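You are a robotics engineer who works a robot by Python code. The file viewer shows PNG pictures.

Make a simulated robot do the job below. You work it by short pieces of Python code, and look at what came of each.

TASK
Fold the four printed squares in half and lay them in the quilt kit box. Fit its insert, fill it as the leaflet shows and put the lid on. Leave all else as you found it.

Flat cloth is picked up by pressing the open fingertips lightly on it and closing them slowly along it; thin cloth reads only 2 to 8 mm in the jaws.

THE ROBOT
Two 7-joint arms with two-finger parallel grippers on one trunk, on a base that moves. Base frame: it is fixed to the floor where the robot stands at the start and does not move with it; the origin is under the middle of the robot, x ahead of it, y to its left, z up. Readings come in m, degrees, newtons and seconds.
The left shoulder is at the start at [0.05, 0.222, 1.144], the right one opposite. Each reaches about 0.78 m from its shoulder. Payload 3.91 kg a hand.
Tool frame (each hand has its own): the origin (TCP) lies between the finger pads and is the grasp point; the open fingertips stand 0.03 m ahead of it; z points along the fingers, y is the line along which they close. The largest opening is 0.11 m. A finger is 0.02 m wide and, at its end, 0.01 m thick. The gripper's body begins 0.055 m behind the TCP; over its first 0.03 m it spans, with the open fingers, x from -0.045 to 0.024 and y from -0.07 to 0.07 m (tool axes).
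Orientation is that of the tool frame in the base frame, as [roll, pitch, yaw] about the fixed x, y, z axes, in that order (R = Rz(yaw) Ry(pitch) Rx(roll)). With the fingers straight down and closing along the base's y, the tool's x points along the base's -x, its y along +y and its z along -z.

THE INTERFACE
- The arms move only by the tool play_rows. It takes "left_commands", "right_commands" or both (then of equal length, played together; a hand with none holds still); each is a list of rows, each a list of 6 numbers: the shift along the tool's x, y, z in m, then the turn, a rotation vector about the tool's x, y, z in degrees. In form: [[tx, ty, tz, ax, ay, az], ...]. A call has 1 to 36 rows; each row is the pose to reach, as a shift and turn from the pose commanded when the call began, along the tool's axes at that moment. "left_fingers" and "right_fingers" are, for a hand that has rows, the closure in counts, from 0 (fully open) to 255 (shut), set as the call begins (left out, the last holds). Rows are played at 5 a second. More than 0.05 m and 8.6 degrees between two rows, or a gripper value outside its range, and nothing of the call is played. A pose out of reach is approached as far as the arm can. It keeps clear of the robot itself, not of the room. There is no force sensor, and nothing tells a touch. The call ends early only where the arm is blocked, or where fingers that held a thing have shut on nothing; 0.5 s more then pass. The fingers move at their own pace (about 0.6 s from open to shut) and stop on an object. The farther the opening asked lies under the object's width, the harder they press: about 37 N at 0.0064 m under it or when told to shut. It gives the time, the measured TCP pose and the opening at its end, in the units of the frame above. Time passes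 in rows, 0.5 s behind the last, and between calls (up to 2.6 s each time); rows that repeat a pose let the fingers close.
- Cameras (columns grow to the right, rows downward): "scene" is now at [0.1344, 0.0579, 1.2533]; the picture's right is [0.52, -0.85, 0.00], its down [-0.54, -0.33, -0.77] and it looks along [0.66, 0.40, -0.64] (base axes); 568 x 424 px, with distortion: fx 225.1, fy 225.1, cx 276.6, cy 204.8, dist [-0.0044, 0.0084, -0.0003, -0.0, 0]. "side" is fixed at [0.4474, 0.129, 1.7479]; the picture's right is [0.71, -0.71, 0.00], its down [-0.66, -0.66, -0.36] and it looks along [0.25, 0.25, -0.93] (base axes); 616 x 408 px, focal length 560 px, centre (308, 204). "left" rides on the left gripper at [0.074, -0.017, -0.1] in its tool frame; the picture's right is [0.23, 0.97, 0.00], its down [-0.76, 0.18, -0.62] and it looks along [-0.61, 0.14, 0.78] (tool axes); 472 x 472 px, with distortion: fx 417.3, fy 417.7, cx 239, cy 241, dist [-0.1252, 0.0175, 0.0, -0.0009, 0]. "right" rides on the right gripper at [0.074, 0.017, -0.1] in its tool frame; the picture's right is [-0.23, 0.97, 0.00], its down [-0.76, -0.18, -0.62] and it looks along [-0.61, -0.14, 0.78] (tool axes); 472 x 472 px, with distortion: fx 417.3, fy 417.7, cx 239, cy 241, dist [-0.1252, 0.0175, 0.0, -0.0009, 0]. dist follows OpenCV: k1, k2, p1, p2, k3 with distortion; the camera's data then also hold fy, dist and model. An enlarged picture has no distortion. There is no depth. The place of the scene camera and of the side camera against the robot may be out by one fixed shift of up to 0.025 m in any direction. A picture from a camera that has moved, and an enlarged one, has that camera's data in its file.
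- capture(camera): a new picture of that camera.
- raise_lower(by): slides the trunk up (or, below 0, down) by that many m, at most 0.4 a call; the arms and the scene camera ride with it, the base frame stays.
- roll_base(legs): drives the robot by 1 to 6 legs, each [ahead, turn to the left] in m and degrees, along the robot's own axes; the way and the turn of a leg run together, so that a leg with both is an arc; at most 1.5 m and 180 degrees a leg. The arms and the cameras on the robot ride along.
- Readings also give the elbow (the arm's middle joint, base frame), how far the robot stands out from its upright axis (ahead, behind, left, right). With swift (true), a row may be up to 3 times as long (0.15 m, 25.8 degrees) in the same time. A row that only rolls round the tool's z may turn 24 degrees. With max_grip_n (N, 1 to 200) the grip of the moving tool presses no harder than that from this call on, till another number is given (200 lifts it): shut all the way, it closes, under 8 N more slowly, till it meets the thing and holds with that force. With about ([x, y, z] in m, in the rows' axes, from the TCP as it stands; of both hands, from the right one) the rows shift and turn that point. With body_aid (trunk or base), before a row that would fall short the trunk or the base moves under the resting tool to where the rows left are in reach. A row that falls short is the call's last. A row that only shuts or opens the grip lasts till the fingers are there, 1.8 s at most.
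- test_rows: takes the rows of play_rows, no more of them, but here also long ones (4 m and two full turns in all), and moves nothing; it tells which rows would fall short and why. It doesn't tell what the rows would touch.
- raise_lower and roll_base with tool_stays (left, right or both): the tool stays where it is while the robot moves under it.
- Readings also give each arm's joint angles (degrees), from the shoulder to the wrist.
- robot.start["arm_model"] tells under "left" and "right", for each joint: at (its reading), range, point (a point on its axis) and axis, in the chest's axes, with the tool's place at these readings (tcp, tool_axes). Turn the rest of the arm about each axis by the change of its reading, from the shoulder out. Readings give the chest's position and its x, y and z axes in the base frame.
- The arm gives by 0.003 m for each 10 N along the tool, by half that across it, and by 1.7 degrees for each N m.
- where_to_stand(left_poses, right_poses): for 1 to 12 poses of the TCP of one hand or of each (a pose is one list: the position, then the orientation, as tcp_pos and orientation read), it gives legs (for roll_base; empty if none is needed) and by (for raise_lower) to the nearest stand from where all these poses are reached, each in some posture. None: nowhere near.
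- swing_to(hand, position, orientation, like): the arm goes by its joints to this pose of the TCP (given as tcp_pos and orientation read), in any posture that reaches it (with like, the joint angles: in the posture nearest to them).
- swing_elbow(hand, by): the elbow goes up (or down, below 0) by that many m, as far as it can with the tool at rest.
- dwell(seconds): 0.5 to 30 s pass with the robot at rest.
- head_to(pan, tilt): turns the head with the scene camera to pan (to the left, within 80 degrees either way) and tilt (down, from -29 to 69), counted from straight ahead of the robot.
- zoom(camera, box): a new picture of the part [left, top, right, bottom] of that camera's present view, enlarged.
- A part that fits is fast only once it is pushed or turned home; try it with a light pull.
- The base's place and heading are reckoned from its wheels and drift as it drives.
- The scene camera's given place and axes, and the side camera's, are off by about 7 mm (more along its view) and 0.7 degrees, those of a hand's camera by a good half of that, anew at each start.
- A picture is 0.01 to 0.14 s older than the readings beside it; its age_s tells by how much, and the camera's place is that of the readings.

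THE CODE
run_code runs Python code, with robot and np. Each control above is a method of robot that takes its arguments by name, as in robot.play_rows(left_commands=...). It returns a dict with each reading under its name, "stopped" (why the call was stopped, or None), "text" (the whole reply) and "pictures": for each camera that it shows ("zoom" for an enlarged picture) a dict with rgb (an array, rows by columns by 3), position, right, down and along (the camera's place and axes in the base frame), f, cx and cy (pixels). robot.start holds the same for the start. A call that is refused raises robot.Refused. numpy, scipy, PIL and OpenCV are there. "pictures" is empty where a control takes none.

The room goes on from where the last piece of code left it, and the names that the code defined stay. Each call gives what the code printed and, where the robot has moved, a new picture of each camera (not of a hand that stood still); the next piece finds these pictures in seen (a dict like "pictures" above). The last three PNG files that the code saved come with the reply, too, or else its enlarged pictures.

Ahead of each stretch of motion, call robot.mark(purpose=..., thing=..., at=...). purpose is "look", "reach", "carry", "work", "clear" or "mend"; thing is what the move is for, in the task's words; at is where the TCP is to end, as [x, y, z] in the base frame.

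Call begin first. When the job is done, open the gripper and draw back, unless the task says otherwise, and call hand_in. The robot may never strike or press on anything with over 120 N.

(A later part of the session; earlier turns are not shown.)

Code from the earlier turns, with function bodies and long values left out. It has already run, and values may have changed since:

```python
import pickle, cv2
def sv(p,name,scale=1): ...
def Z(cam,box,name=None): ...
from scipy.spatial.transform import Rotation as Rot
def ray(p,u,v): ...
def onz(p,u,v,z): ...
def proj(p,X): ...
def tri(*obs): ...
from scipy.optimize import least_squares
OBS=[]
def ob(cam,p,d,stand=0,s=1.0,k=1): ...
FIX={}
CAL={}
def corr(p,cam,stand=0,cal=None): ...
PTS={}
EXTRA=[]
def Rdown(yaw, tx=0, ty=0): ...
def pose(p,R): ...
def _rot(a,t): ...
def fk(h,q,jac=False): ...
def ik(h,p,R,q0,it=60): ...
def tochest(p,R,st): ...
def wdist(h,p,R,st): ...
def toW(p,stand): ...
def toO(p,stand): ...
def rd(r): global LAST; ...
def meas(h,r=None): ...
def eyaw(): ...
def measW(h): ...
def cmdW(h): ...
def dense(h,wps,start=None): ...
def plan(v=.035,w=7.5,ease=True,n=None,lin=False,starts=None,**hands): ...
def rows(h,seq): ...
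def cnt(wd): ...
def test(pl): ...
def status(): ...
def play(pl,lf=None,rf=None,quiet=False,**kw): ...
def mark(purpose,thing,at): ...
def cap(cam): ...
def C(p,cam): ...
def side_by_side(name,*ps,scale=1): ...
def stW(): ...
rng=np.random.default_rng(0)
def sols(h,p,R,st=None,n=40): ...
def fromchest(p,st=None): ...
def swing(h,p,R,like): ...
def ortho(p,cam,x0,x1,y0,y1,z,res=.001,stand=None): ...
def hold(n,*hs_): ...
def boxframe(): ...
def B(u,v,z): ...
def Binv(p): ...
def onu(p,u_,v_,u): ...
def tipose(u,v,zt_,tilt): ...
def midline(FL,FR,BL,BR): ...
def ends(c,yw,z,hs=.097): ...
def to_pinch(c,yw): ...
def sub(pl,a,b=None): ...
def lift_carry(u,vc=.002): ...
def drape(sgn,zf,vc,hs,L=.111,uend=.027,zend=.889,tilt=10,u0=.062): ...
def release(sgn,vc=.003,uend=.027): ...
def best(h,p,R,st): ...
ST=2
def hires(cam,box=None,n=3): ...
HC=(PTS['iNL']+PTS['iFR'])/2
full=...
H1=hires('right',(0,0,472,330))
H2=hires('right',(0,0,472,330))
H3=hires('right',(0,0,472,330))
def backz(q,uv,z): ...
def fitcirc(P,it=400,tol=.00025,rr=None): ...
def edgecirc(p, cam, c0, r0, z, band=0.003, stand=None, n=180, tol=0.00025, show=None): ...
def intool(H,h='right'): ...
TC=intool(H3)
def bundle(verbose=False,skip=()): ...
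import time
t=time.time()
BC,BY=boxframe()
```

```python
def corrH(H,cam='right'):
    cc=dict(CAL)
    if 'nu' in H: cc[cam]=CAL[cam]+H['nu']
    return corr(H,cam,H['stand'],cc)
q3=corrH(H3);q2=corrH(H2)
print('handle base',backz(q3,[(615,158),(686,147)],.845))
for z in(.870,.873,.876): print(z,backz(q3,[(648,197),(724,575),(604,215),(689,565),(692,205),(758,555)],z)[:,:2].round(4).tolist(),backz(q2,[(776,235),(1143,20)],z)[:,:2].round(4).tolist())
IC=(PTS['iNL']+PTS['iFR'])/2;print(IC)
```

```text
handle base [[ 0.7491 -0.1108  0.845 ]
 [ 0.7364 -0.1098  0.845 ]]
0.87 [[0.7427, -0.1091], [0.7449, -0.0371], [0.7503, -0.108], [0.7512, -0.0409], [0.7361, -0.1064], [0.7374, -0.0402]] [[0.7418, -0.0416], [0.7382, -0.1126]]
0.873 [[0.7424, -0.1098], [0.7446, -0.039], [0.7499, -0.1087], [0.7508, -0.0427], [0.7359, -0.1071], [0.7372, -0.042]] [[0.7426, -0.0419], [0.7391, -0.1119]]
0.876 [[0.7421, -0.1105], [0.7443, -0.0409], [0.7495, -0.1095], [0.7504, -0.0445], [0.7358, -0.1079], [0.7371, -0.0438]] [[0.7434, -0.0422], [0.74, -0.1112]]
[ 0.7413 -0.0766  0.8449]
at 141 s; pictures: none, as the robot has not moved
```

```python
def edgeline(p,q,A,Bp,band=.003,n=60,sign=None,tol=.00015,blur=1.0,ret=False):
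    # strongest edge near the level segment A-Bp; gives a fitted line's offsets (to the left of A->Bp) at both ends
    A=np.array(A,float);Bp=np.array(Bp,float);d=(Bp-A);d/=np.linalg.norm(d);nn=np.array([-d[1],d[0],0])
    im=cv2.GaussianBlur(p['rgb'].astype('f4'),(0,0),blur);ts=np.linspace(0,1,n);os_=np.linspace(-band,band,121)
    P=A+ts[:,None,None]*(Bp-A)+os_[None,:,None]*nn;uv=proj(q,P.reshape(-1,3)).reshape(n,121,2).astype('f4')
    s=cv2.remap(im,uv[...,0],uv[...,1],cv2.INTER_LINEAR)
    g=np.linalg.norm(s[:,4:]-s[:,:-4],axis=2) if sign is None else sign*(s[:,4:]-s[:,:-4]).sum(2)
    o=os_[g.argmax(1)+2];bs=None
    for _ in range(300):
        i,j=rng.choice(n,2,replace=False)
        if abs(i-j)<n/5: continue
        m=np.abs(o-(o[i]+(o[j]-o[i])*(ts-ts[i])/(ts[j]-ts[i])))<tol
        if bs is None or m.sum()>bs.sum(): bs=m
    k=np.polyfit(ts[bs],o[bs],1)
    return A+nn*k[1],Bp+nn*(k[0]+k[1]),round(bs.mean(),2)
print(edgeline(H3,q3,[.6585,-.125,.845],[.6587,-.01,.845]))
print(edgeline(H3,q3,[.8248,-.13,.845],[.8252,-.035,.845]))
print(edgeline(H2,q2,[.6585,-.13,.845],[.6587,-.06,.845]),edgeline(H2,q2,[.6587,0,.845],[.6587,.065,.845]))
print(edgeline(H2,q2,[.70,.073,.845],[.80,.0726,.845]))
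sv(ortho(H3,'right',.65,.84,-.14,.06,.873,.00025),'a')
```

```text
(array([ 0.6574, -0.125 ,  0.845 ]), array([ 0.6587, -0.01  ,  0.845 ]), np.float64(0.9))
(array([ 0.8242, -0.13  ,  0.845 ]), array([ 0.8252, -0.035 ,  0.845 ]), np.float64(1.0))
(array([ 0.6581, -0.13  ,  0.845 ]), array([ 0.6583, -0.06  ,  0.845 ]), np.float64(1.0)) (array([0.6585, 0.    , 0.845 ]), array([0.6588, 0.065 , 0.845 ]), np.float64(1.0))
(array([0.7   , 0.0725, 0.845 ]), array([0.8   , 0.0724, 0.845 ]), np.float64(0.75))
at 141 s; pictures: a.png
```

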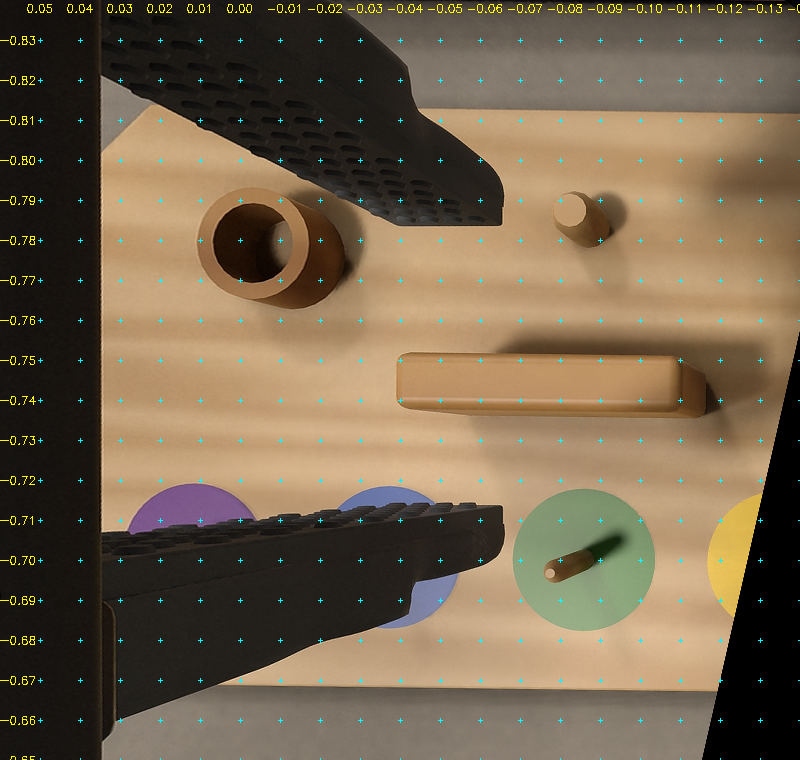

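```python
RG=Rdown(-90.4);gp=np.array([.7436,-.0758,.880])
mark('reach','insert',gp)
play(plan(v=.02,right=[([gp[0],gp[1],.91],RG),gp]),rf=.036)
play(hold(5,'right'),rf=0,max_grip_n=36)
H4=hires('right',(0,0,472,330));sv(H4,'a')
```

```text
left W [0.3191 0.6472 1.1042] err [0. 0. 0.] rot [0. 0. 0.] w 0.1097 q [130.9, 80.6, -100.5, 123.9, 113.0, -110.7, 18.7] elb z 1.185
  right W [ 0.7439 -0.0758  0.8795] err [ 0.3 -0.  -0.5] rot [-0.2  0.1  0.1] w 0.0356 q [90.7, 76.9, -104.9, 82.9, -88.0, 76.1, 118.6] elb z 1.139
  t 143.0 chest z 1.1432 stopped None
  left W [0.319  0.6472 1.1042] err [-0.1  0.   0. ] rot [0. 0. 0.] w 0.1097 q [130.9, 80.6, -100.5, 123.9, 113.0, -110.7, 18.7] elb z 1.185
  right W [ 0.7439 -0.0759  0.8799] err [ 0.3 -0.1 -0.1] rot [-0.2  0.1 -0. ] w 0.0138 q [90.7, 77.0, -104.9, 83.0, -88.0, 76.1, 118.6] elb z 1.139
  t 144.4 chest z 1.1432 stopped None
at 144 s; pictures: scene, right, side, a.png
```

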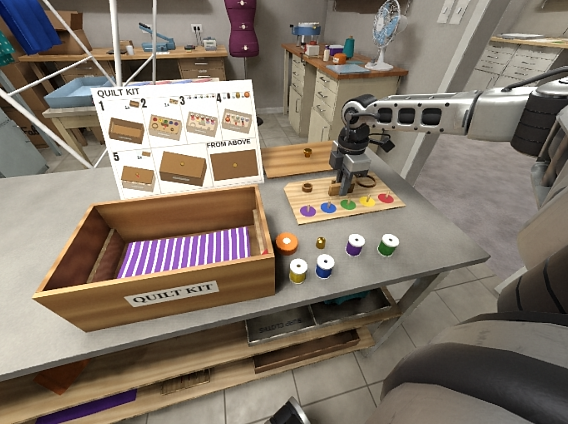

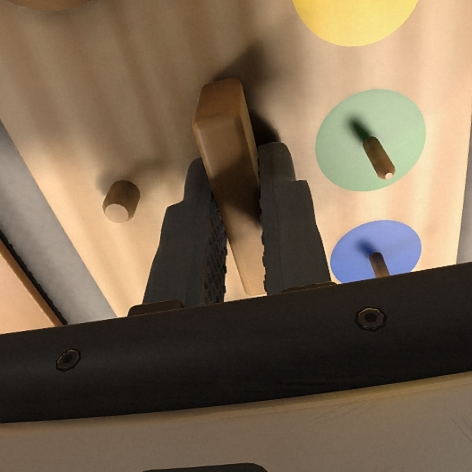

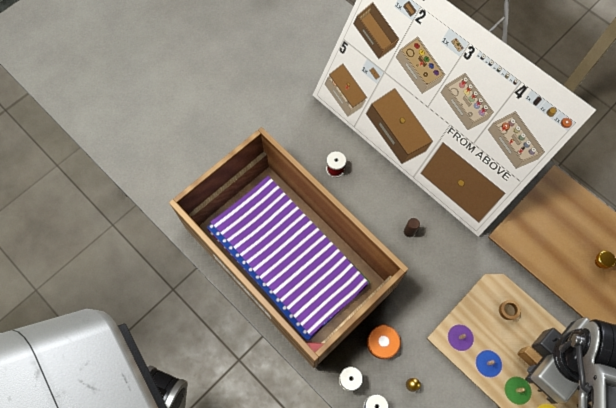

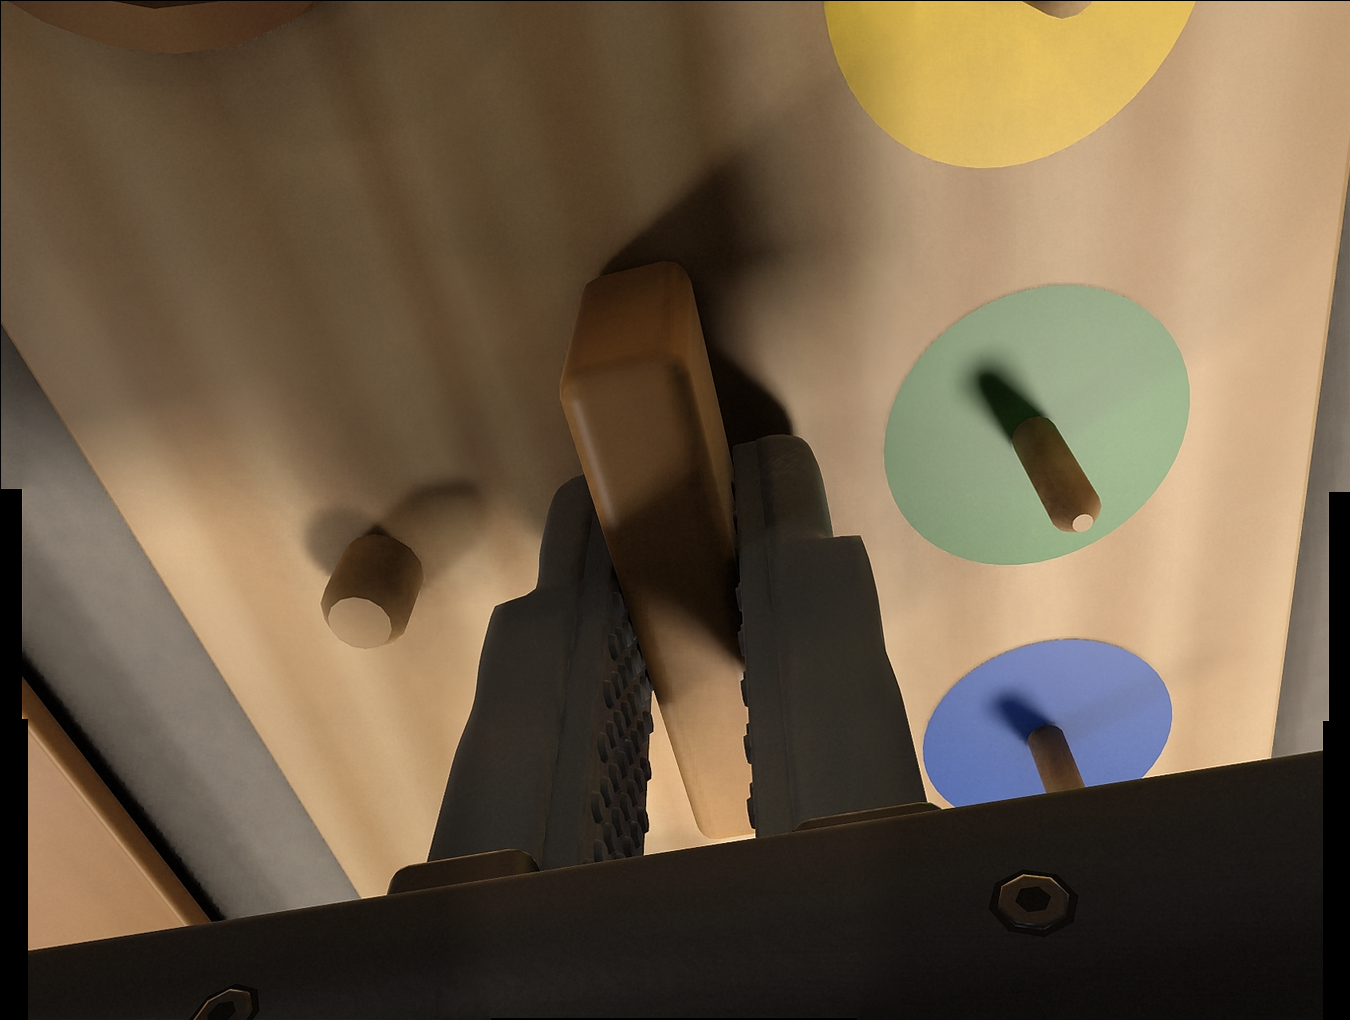

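```python
q4=corrH(H4)
e1=edgeline(H4,q4,[.658,-.098,.845],[.6585,-.025,.845]);e2=edgeline(H4,q4,[.8245,-.105,.845],[.825,-.04,.845]);print(e1,e2)
print(edgecirc(H4,'right',PTS['dG'],.0206,.845)[:3],edgecirc(H4,'right',PTS['dY'],.0206,.845)[:3],edgecirc(H4,'right',PTS['dB'],.0206,.845)[:3])
# insert centre in the tool frame
pw,Rw=measW('right');OFF=Rw.inv().apply(np.array([.7413,-.0762,.845])-pw);print(OFF)
RP=Rdown(90+BY-.1);hp=B(0,0,1.010)-np.r_[RP.apply(OFF)[:2],0]
pl=plan(v=.03,w=7.5,right=[[gp[0],gp[1],.93],([.725,-.05,1.0],Rdown(-70)),([.69,.04,1.025],Rdown(-25)),([.625,.23,1.025],Rdown(50)),(hp+[0,-.008,.01],Rdown(84)),(hp,RP)]);print(len(pl['right']));test(pl)
```

```text
(array([ 0.6586, -0.098 ,  0.845 ]), array([ 0.6587, -0.025 ,  0.845 ]), np.float64(0.68)) (array([ 0.826, -0.105,  0.845]), array([ 0.8263, -0.04  ,  0.845 ]), np.float64(1.0))
(array([ 0.6961, -0.0754,  0.845 ]), np.float64(0.020657692169227453), np.float64(0.9944444444444445)) (array([ 0.696 , -0.1318,  0.845 ]), np.float64(0.02062194364261884), np.float64(0.6518518518518519)) (array([ 0.6962, -0.0191,  0.845 ]), np.float64(0.02062896833796387), np.float64(0.7103448275862069))
[0.0002 0.0024 0.0349]
27
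every row is in reach
at 144 s; pictures: scene, side
```

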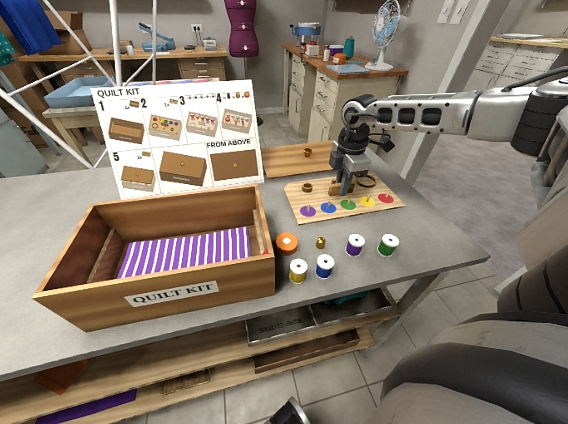

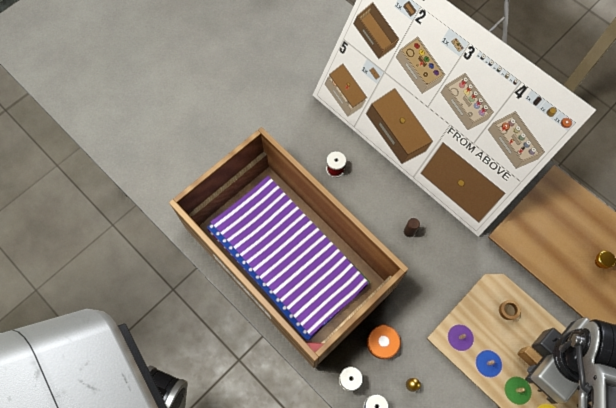

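```python
mark('carry','insert',hp)
play(pl)
H5=hires('right',(0,0,472,330));sv(H5,'a')
S5=hires('side',(155,115,425,385),2);sv(S5,'b')
C5=hires('scene',(15,150,295,345),3);sv(C5,'c')
```

```text
left W [0.3192 0.6472 1.1042] err [ 0.1 -0.   0. ] rot [0. 0. 0.] w 0.1097 q [130.9, 80.7, -100.6, 123.9, 112.9, -110.6, 18.6] elb z 1.185
  right W [0.5971 0.3243 1.0098] err [-0.3  0.4 -0.2] rot [ 0.   0.3 -0. ] w 0.0138 q [99.6, 27.2, -91.6, 98.2, -81.1, 91.3, 5.4] elb z 1.189
  t 150.3 chest z 1.1439 stopped None
at 150 s; pictures: scene, right, side, a.png, b.png, c.png
```

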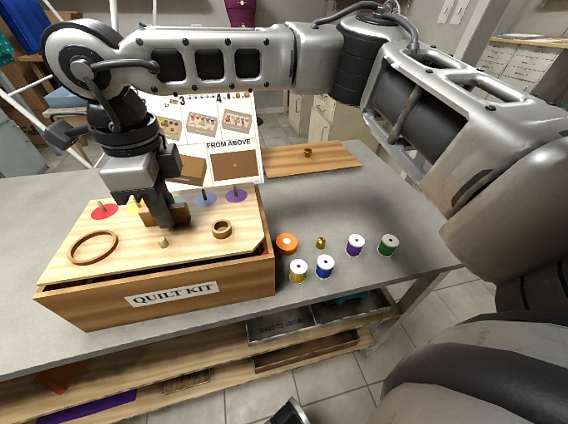

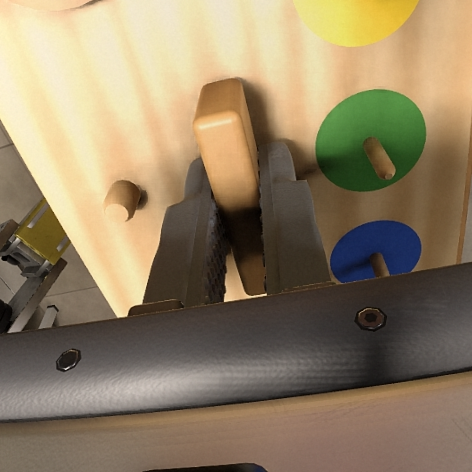

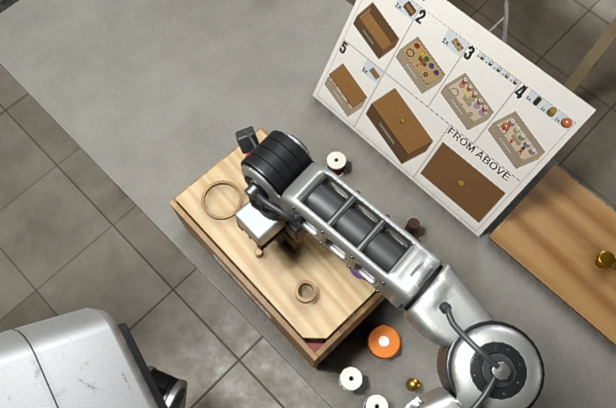

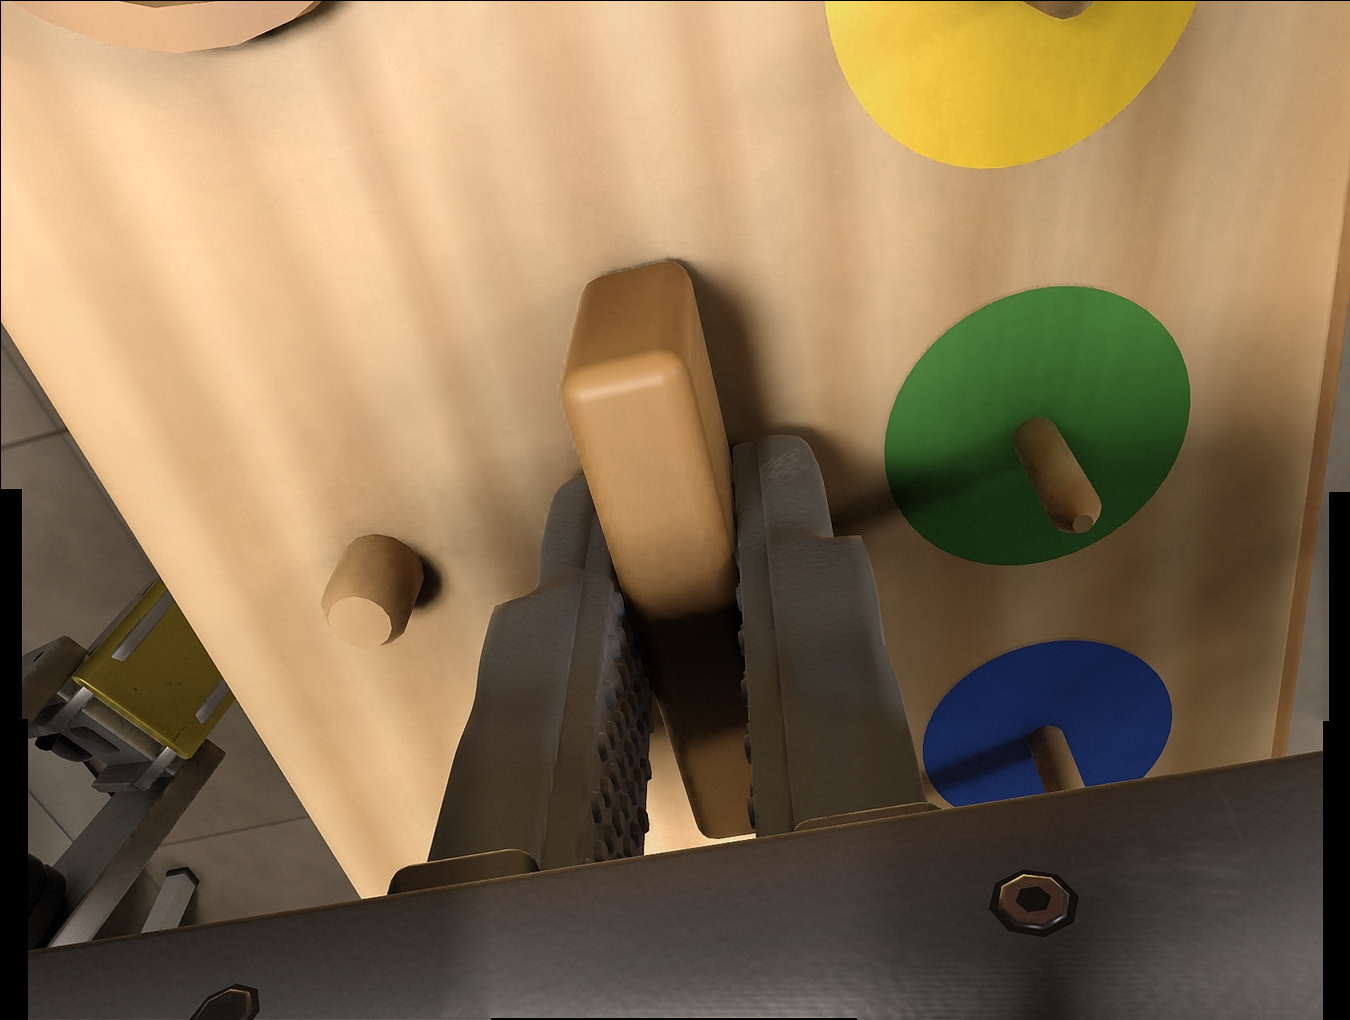

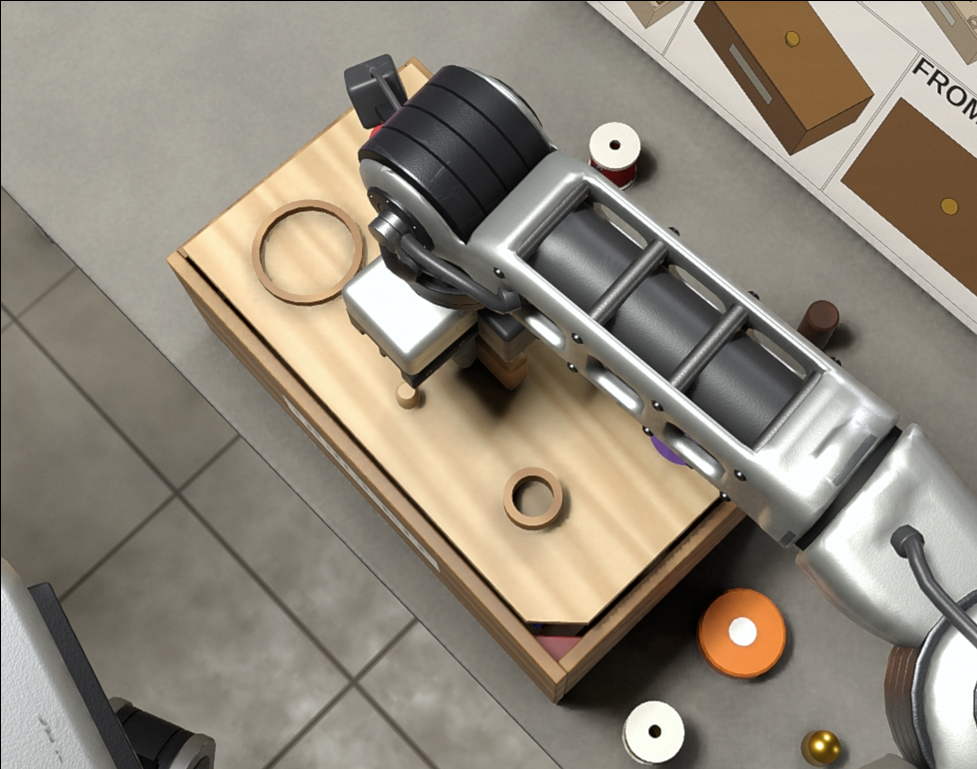

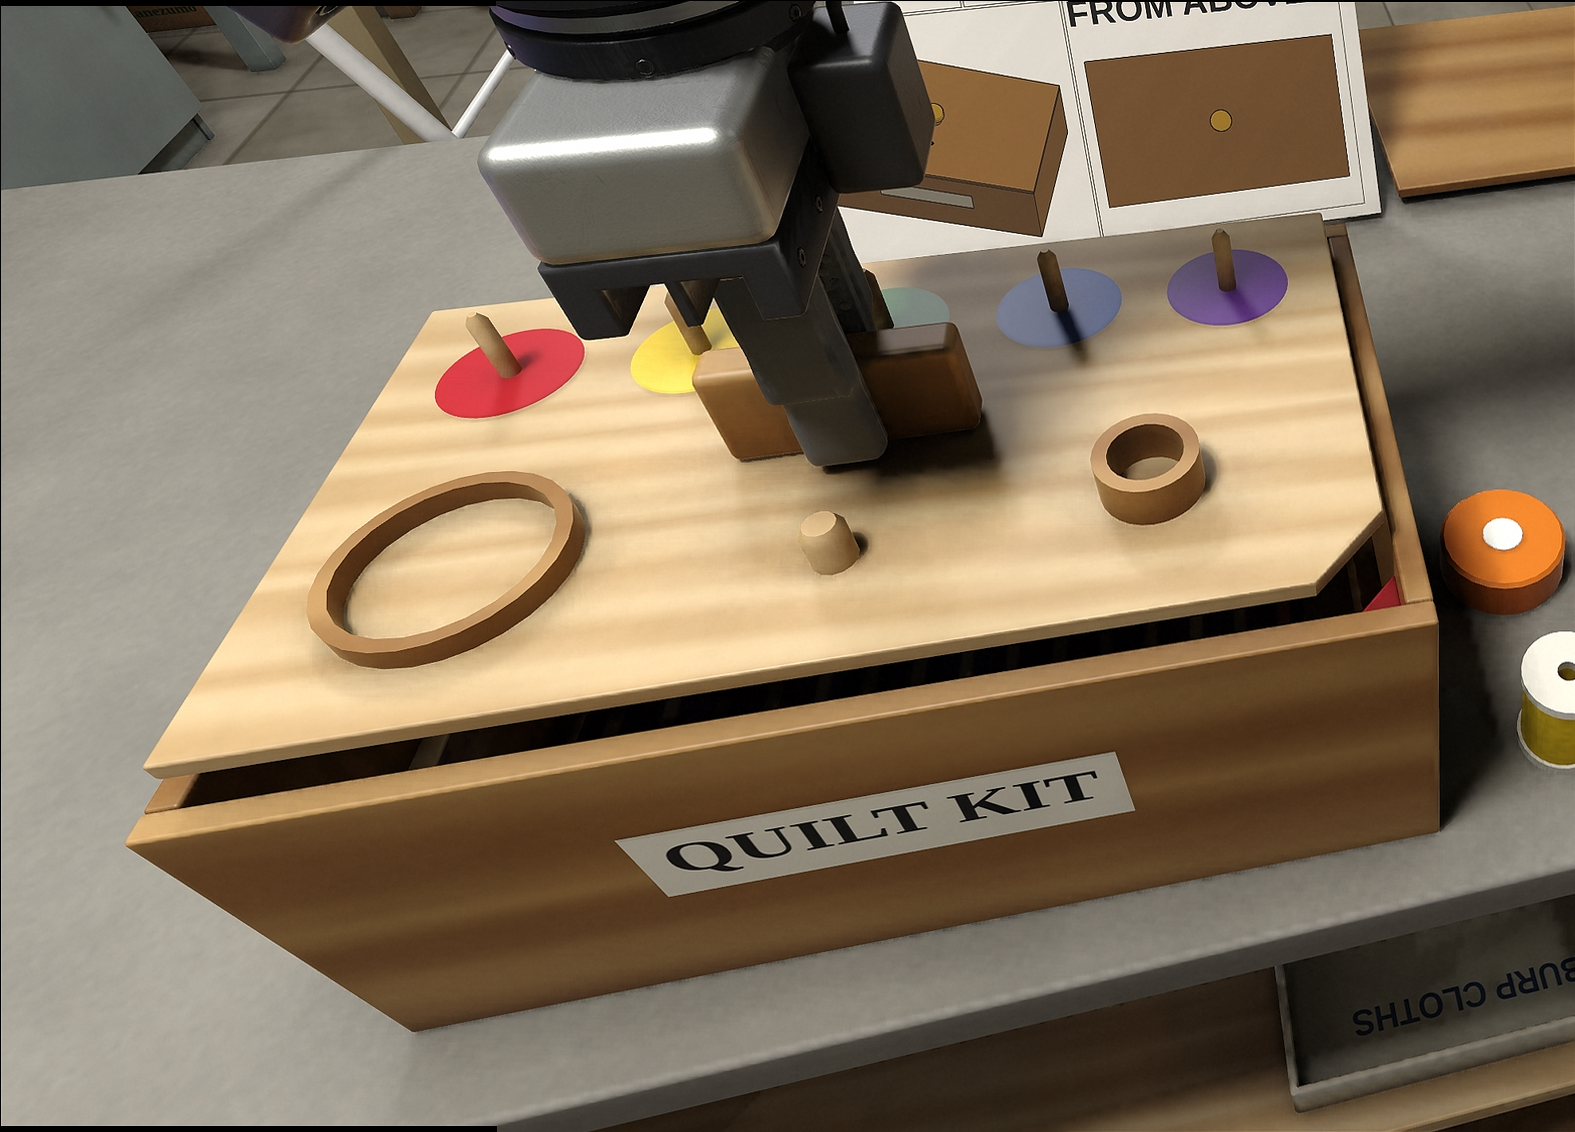

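```python
qs=corr(S5,'side');qc=corr(C5,'scene',2)
for n,a,b in[('iFL',(143,768),(181,247)),('iC2',(1316,584),(527,621)),('iC1',(1384,511),(586,622)),('bFL',(126,845),(166,259)),('bFR',(1438,624),(562,682)),('bFRi',(1401,604),(559,661))]:
    X,e=tri((qc,*a),(qs,*b));print(n,Binv(X),e)
print('scene',{n:Binv(backz(qc,[uv],.9749)[0])[:2] for n,uv in dict(FL=(143,768),BL=(432,312),BR=(1320,214),C1=(1384,511),C2=(1316,584)).items()})
print('scene box',{n:Binv(backz(qc,[uv],.9609)[0])[:2] for n,uv in dict(FL=(126,845),FLi=(181,806),FRi=(1401,604),FR=(1438,624),BRi=(1328,238),BR=(1346,226)).items()})
print('side',{n:Binv(backz(qs,[uv],.9749)[0])[:2] for n,uv in dict(FL=(181,247),C2=(527,621),C1=(586,622)).items()})
print('side box',{n:Binv(backz(qs,[uv],.9609)[0])[:2] for n,uv in dict(FL=(166,259),FR=(562,682),FRi=(559,661)).items()})
q5=corrH(H5)
def EL(p,q,a,b,z,**k):
    A,Bq,f=edgeline(p,q,B(*a,z),B(*b,z),**k);return Binv(A)[:2],Binv(Bq)[:2],f
print('hand: ins far',EL(H5,q5,(.0835,.02),(.0835,-.05),.9747,band=.0015),'near',EL(H5,q5,(-.0835,.025),(-.0835,-.04),.9747))
print('hand: box far outer',EL(H5,q5,(.092,.0),(.092,-.06),.9609,band=.0012))
za=Z('side',[160,180,230,226]);zb=Z('side',[290,315,360,370]);zc_=Z('side',[340,275,400,335])
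side_by_side('a',za,zb,zc_)
```

```text
iFL [-0.0836  0.1507  0.9763] [0.0006, 0.0006]
iC2 [-0.0842 -0.1264  0.9744] [0.0001, 0.0001]
iC1 [-0.0632 -0.1478  0.9752] [0.0007, 0.0007]
bFL [-0.0932  0.1583  0.961 ] [0.0001, 0.0001]
bFR [-0.0905 -0.1587  0.9557] [0.0001, 0.0001]
bFRi [-0.0846 -0.1499  0.9594] [0.0006, 0.0006]
scene {'FL': array([-0.0823,  0.1514]), 'BL': array([0.0856, 0.1507]), 'BR': array([ 0.0818, -0.1484]), 'C1': array([-0.0631, -0.1485]), 'C2': array([-0.0845, -0.1265])}
scene box {'FL': array([-0.0931,  0.1582]), 'FLi': array([-0.0847,  0.1508]), 'FRi': array([-0.0855, -0.1492]), 'FR': array([-0.094, -0.158]), 'BRi': array([ 0.0851, -0.1509]), 'BR': array([ 0.0913, -0.1587])}
side {'FL': array([-0.0839,  0.1519]), 'C2': array([-0.0842, -0.1263]), 'C1': array([-0.0629, -0.1471])}
side box {'FL': array([-0.0933,  0.1584]), 'FR': array([-0.0909, -0.1591]), 'FRi': array([-0.0849, -0.1506])}
hand: ins far (array([0.0834, 0.02  ]), array([ 0.0834, -0.05  ]), np.float64(0.9)) near (array([-0.0846,  0.025 ]), array([-0.0842, -0.04  ]), np.float64(1.0))
hand: box far outer (array([ 0.0924, -0.    ]), array([ 0.0927, -0.06  ]), np.float64(0.95))
at 150 s; pictures: a.png
```

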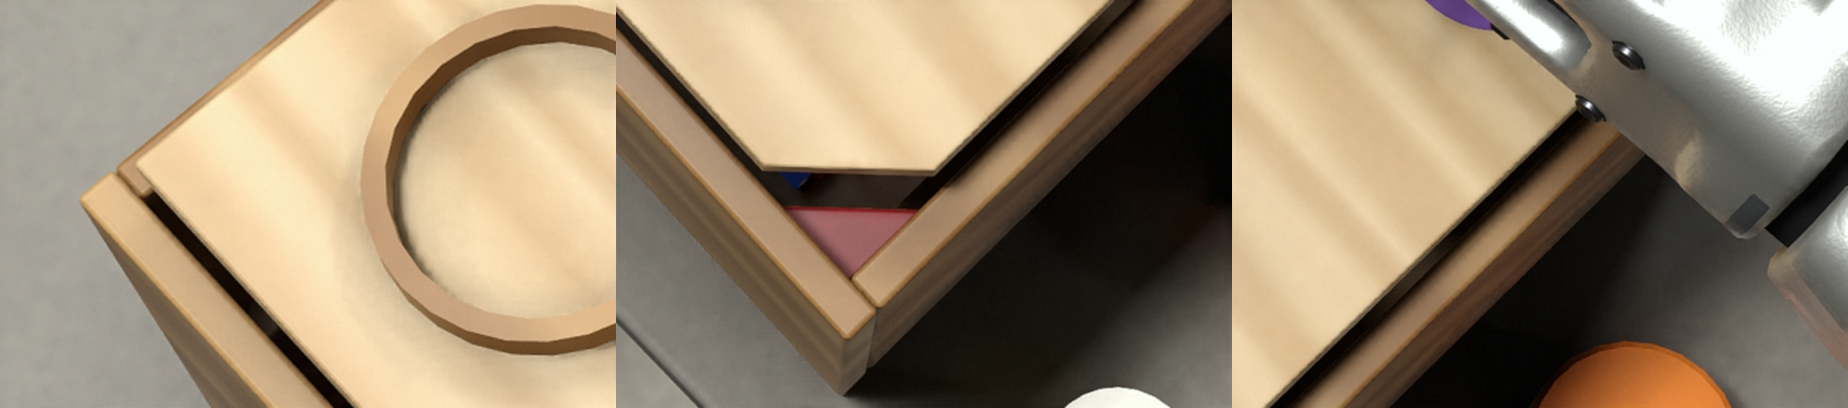

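```python
def dB(du,dv,dz): return np.r_[Rot.from_euler('z',BY,degrees=True).apply([du,dv,0])[:2],dz]
def nudge(du,dv,dz,dyaw=0,n=2,h='right',**k):
    p,R=cmdW(h);return play(plan(n=n,ease=False,**{h:[(p+dB(du,dv,dz),Rot.from_euler('z',dyaw,degrees=True)*R)]}),**k)
nudge(.0005,-.0016,-.007,.15)
za=Z('side',[160,180,230,226]);zb=Z('side',[290,315,360,370]);zc_=Z('side',[235,118,275,158])
side_by_side('a',za,zb,zc_)
zd=Z('scene',[25,262,95,312]);ze=Z('scene',[215,180,305,265]);zf=Z('scene',[65,185,135,235]);side_by_side('b',zd,ze,zf)
H6=hires('right',(0,0,472,330));sv(H6,'c')
```

```text
left W [0.3192 0.6472 1.1042] err [ 0.1 -0.   0. ] rot [0. 0. 0.] w 0.1097 q [130.9, 80.7, -100.6, 123.9, 112.9, -110.6, 18.6] elb z 1.185
  right W [0.5978 0.3219 1.0031] err [-0.  -0.3  0.1] rot [0.1 0.2 0.2] w 0.0138 q [99.0, 27.7, -92.0, 98.7, -81.8, 90.7, 5.4] elb z 1.186
  t 151.0 chest z 1.1439 stopped None
at 151 s; pictures: scene, right, side, a.png, b.png, c.png
```

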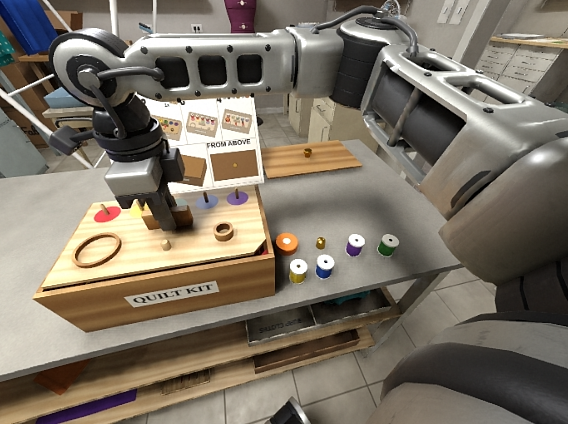

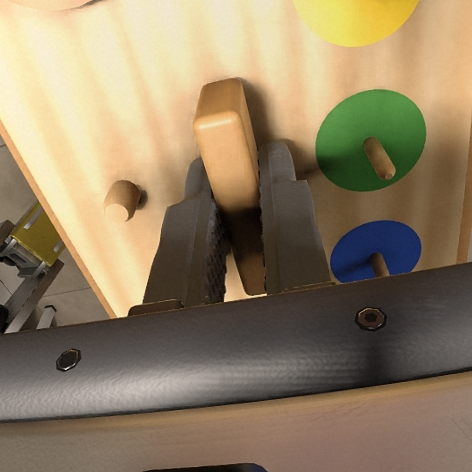

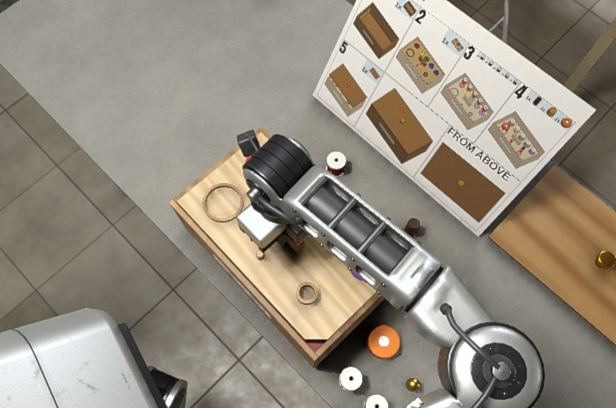

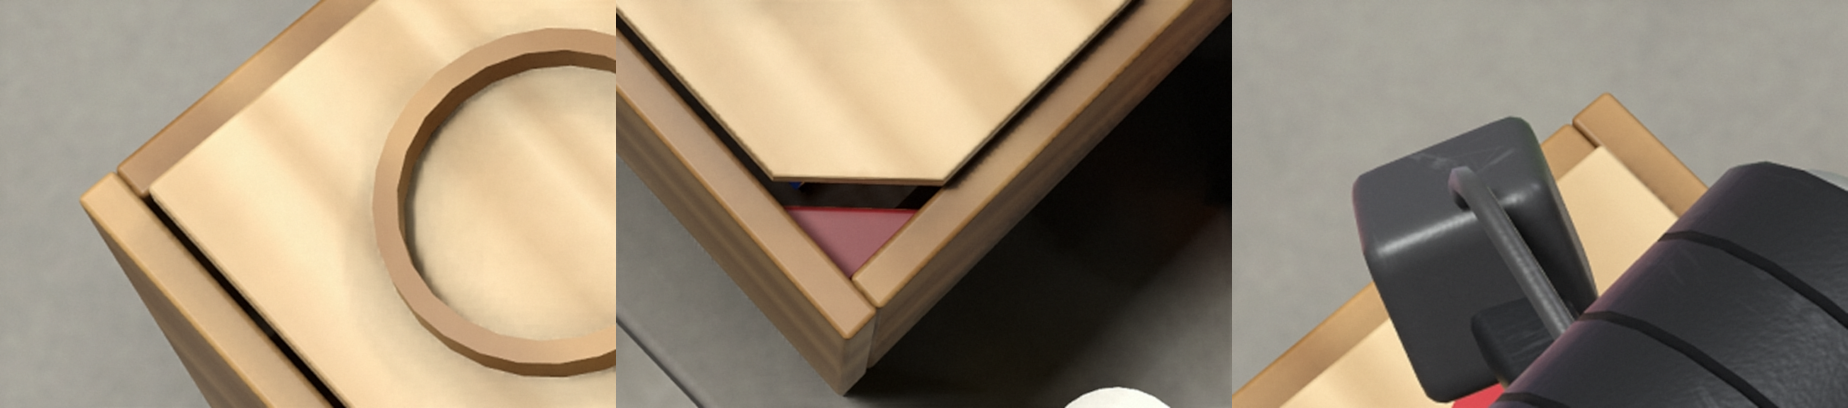

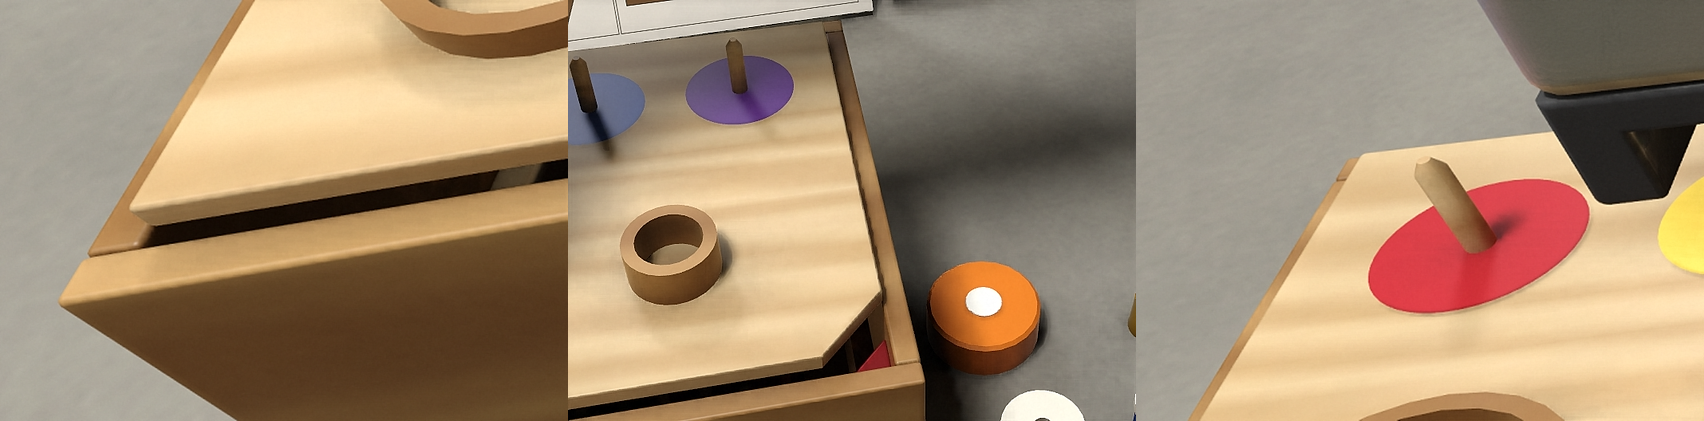

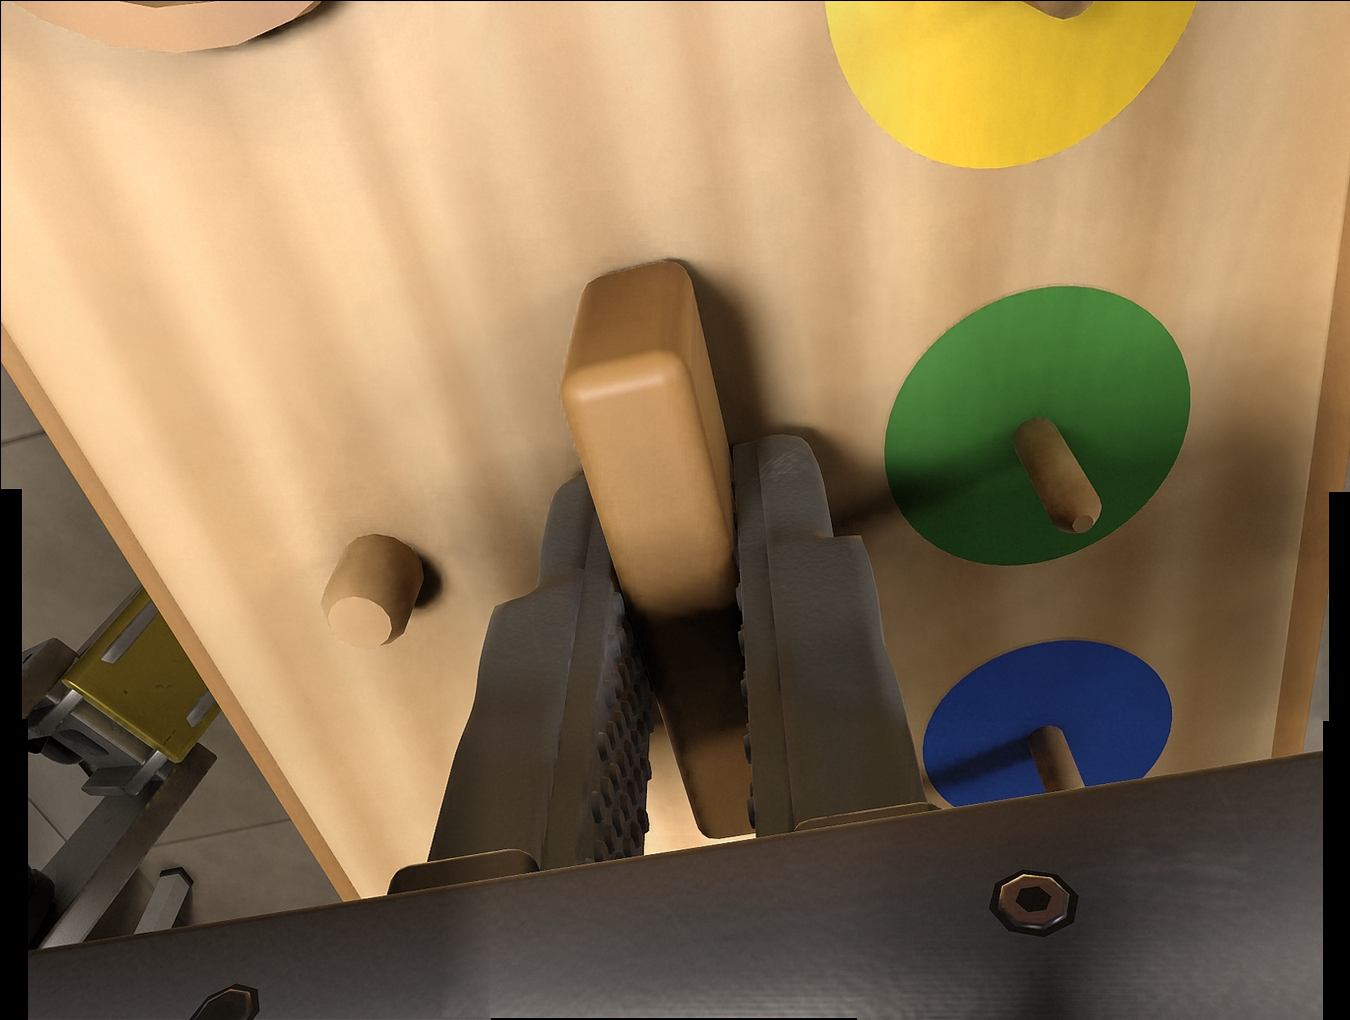

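```python
q6=corrH(H6);zi=.968
print('ins far',EL(H6,q6,(.0838,.02),(.0838,-.05),zi,band=.0015),'near',EL(H6,q6,(-.084,.025),(-.084,-.04),zi,band=.0012))
print('box far',EL(H6,q6,(.0925,-.02),(.0925,-.06),.9609,band=.0012),'near',EL(H6,q6,(-.0925,.025),(-.0925,-.04),.9609,band=.0015))
f=lambda p,cam,uv,z:Binv(backz(C(p,cam),[uv],z)[0])[:2]
print('side FL ins',f(za,'side',(149,188),zi),'box in',f(za,'side',(143,195),.9609),'out',f(za,'side',(80,202),.9609))
print('side FR ins',f(zb,'side',(774-616,176),zi),f(zb,'side',(946-616,179),zi),'box in',f(zb,'side',(852-616,274),.9609))
print('side BL ins',f(zc_,'side',(1600-1232,145),zi),'box out',f(zc_,'side',(1606-1232,92),.9609))
print('scene FL ins bottom',f(zd,'scene',(148,225),zi-.004),'top',f(zd,'scene',(130,207),zi),'box in',f(zd,'scene',(140,248),.9609))
print('scene C1',f(ze,'scene',(882-568,291),zi),'C2',f(ze,'scene',(823-568,358),zi),'BR',f(ze,'scene',(824-568,21),zi),'box FRi',f(ze,'scene',(892-568,365),.9609),'BRi',f(ze,'scene',(827-568,33),.9609))
```

```text
ins far (array([0.0841, 0.02  ]), array([ 0.0841, -0.05  ]), np.float64(0.92)) near (array([-0.0837,  0.025 ]), array([-0.0835, -0.04  ]), np.float64(1.0))
box far (array([ 0.0903, -0.02  ]), array([ 0.0949, -0.06  ]), np.float64(0.58)) near (array([-0.0922,  0.025 ]), array([-0.0923, -0.04  ]), np.float64(1.0))
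side FL ins [-0.0841  0.1488] box in [-0.085   0.1517] out [-0.0936  0.1581]
side FR ins [-0.0837 -0.1281] [-0.0611 -0.1502] box in [-0.0848 -0.1501]
side BL ins [0.0836 0.149 ] box out [0.0926 0.1585]
scene FL ins bottom [-0.0832  0.149 ] top [-0.0822  0.1496] box in [-0.0851  0.1511]
scene C1 [-0.0617 -0.1504] C2 [-0.0837 -0.1287] BR [ 0.0842 -0.1507] box FRi [-0.0852 -0.1494] BRi [ 0.0852 -0.1517]
at 151 s; pictures: none, as the robot has not moved
```

```python
p,R=cmdW('right');p1=p+dB(-.0003,.0009,-.0012)
play({'right':[(p1,R),(p1+[0,0,-.002],R),(p1+[0,0,-.005],R),(p1+[0,0,-.008],R)]})
zd=Z('scene',[20,165,300,330],'a')
```

```text
left W [0.3192 0.6473 1.1041] err [ 0.1  0.1 -0.1] rot [0. 0. 0.] w 0.1097 q [130.9, 80.7, -100.6, 123.9, 112.9, -110.6, 18.6] elb z 1.185
  right W [0.5978 0.3233 0.9936] err [ 0.2  0.2 -0.2] rot [0.1 0.2 0.2] w 0.0138 q [98.0, 27.5, -92.6, 98.8, -82.8, 89.8, 5.6] elb z 1.181
  t 152.0 chest z 1.1439 stopped None
at 152 s; pictures: scene, right, side, a.png
```

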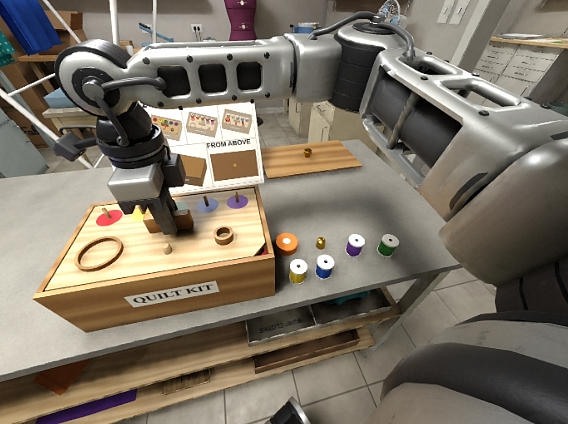

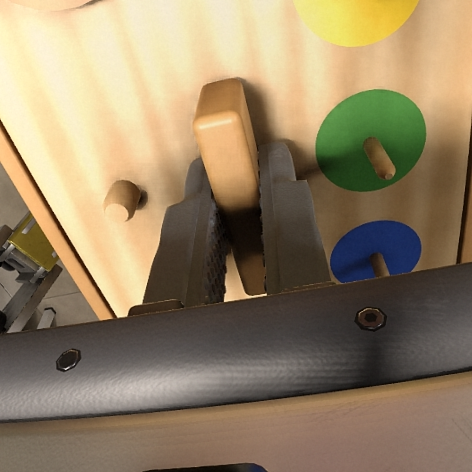

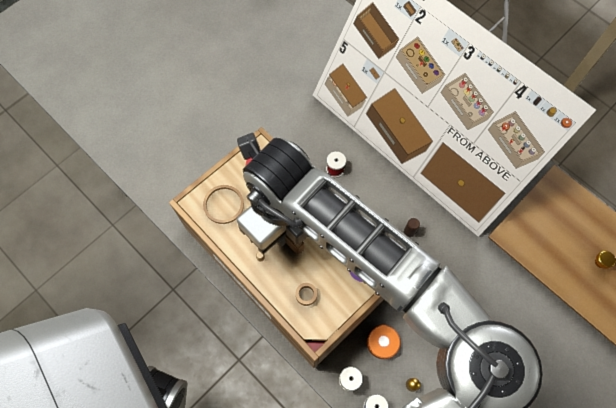

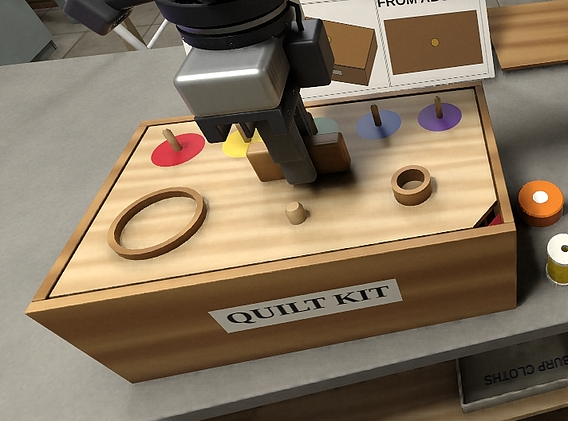

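```python
p,R=cmdW('right')
mark('carry','insert',[p[0],p[1],.938])
play(plan(v=.008,right=[[p[0],p[1],.942]]))
play({'right':[(np.r_[p[:2],z],R) for z in(.939,.937,.935)]})
zd=Z('scene',[20,165,300,330],'a')
```

```text
left W [0.3192 0.6472 1.1041] err [ 0.1 -0.  -0.1] rot [0. 0. 0.] w 0.1097 q [130.9, 80.7, -100.6, 123.9, 112.9, -110.6, 18.6] elb z 1.185
  right W [0.5976 0.3232 0.9421] err [-0.   0.   0.1] rot [0.1 0.2 0.2] w 0.0138 q [92.9, 27.5, -95.8, 99.3, -88.2, 85.0, 6.1] elb z 1.156
  t 153.9 chest z 1.1439 stopped None
  left W [0.3188 0.6471 1.1043] err [-0.3 -0.1  0.1] rot [ 0.  -0.1 -0. ] w 0.1097 q [130.9, 80.7, -100.6, 124.0, 112.9, -110.6, 18.6] elb z 1.185
  right W [0.5977 0.3234 0.9379] err [0.1 0.2 2.9] rot [-0.1 -0.   0.2] w 0.0138 q [92.5, 27.3, -96.1, 99.1, -88.7, 84.7, 6.1] elb z 1.154
  t 154.6 chest z 1.1441 stopped None
at 155 s; pictures: scene, right, side, a.png
```

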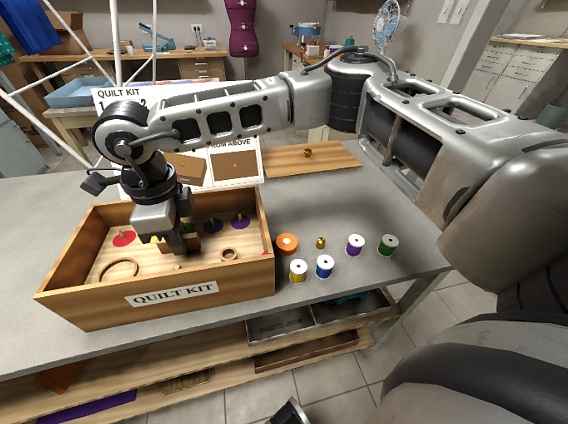

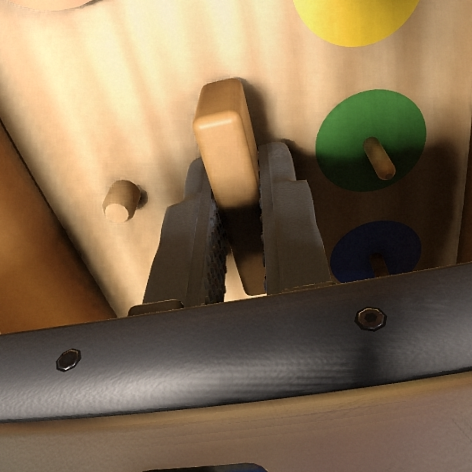

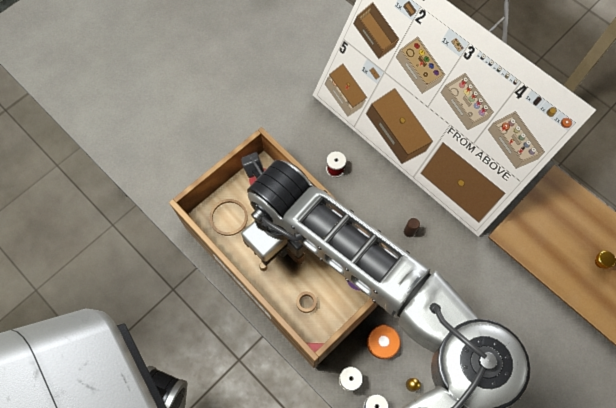

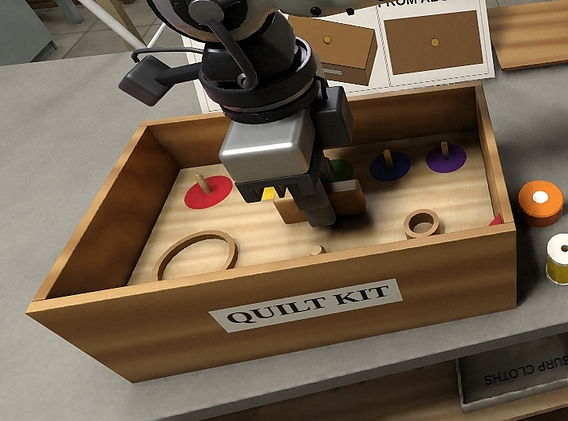

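```python
mark('work','insert',[p[0],p[1],.938])
play({'right':[(np.r_[p[:2],z],R) for z in(.933,.9315)]})
play({'right':[(np.r_[p[:2],z],R) for z in(.936,.939,.940)]})
```

```text
left W [0.3184 0.6469 1.1043] err [-0.7 -0.3  0.1] rot [ 0.  -0.1 -0. ] w 0.1097 q [130.8, 80.7, -100.6, 124.0, 112.9, -110.6, 18.6] elb z 1.185
  right W [0.5977 0.3234 0.9379] err [0.1 0.2 6.4] rot [-0.1 -0.   0.2] w 0.0138 q [92.4, 27.2, -96.1, 99.0, -88.7, 84.7, 6.0] elb z 1.153
  t 155.3 chest z 1.1441 stopped None
  left W [0.3192 0.6473 1.1043] err [0.1 0.1 0.1] rot [0. 0. 0.] w 0.1097 q [130.9, 80.7, -100.5, 123.9, 113.0, -110.7, 18.6] elb z 1.185
  right W [0.5978 0.3231 0.9391] err [ 0.2  0.  -0.9] rot [0.1 0.2 0.2] w 0.0138 q [92.5, 27.5, -95.9, 99.2, -88.5, 84.8, 6.1] elb z 1.154
  t 156.1 chest z 1.1438 stopped None
at 156 s; pictures: scene, side
```

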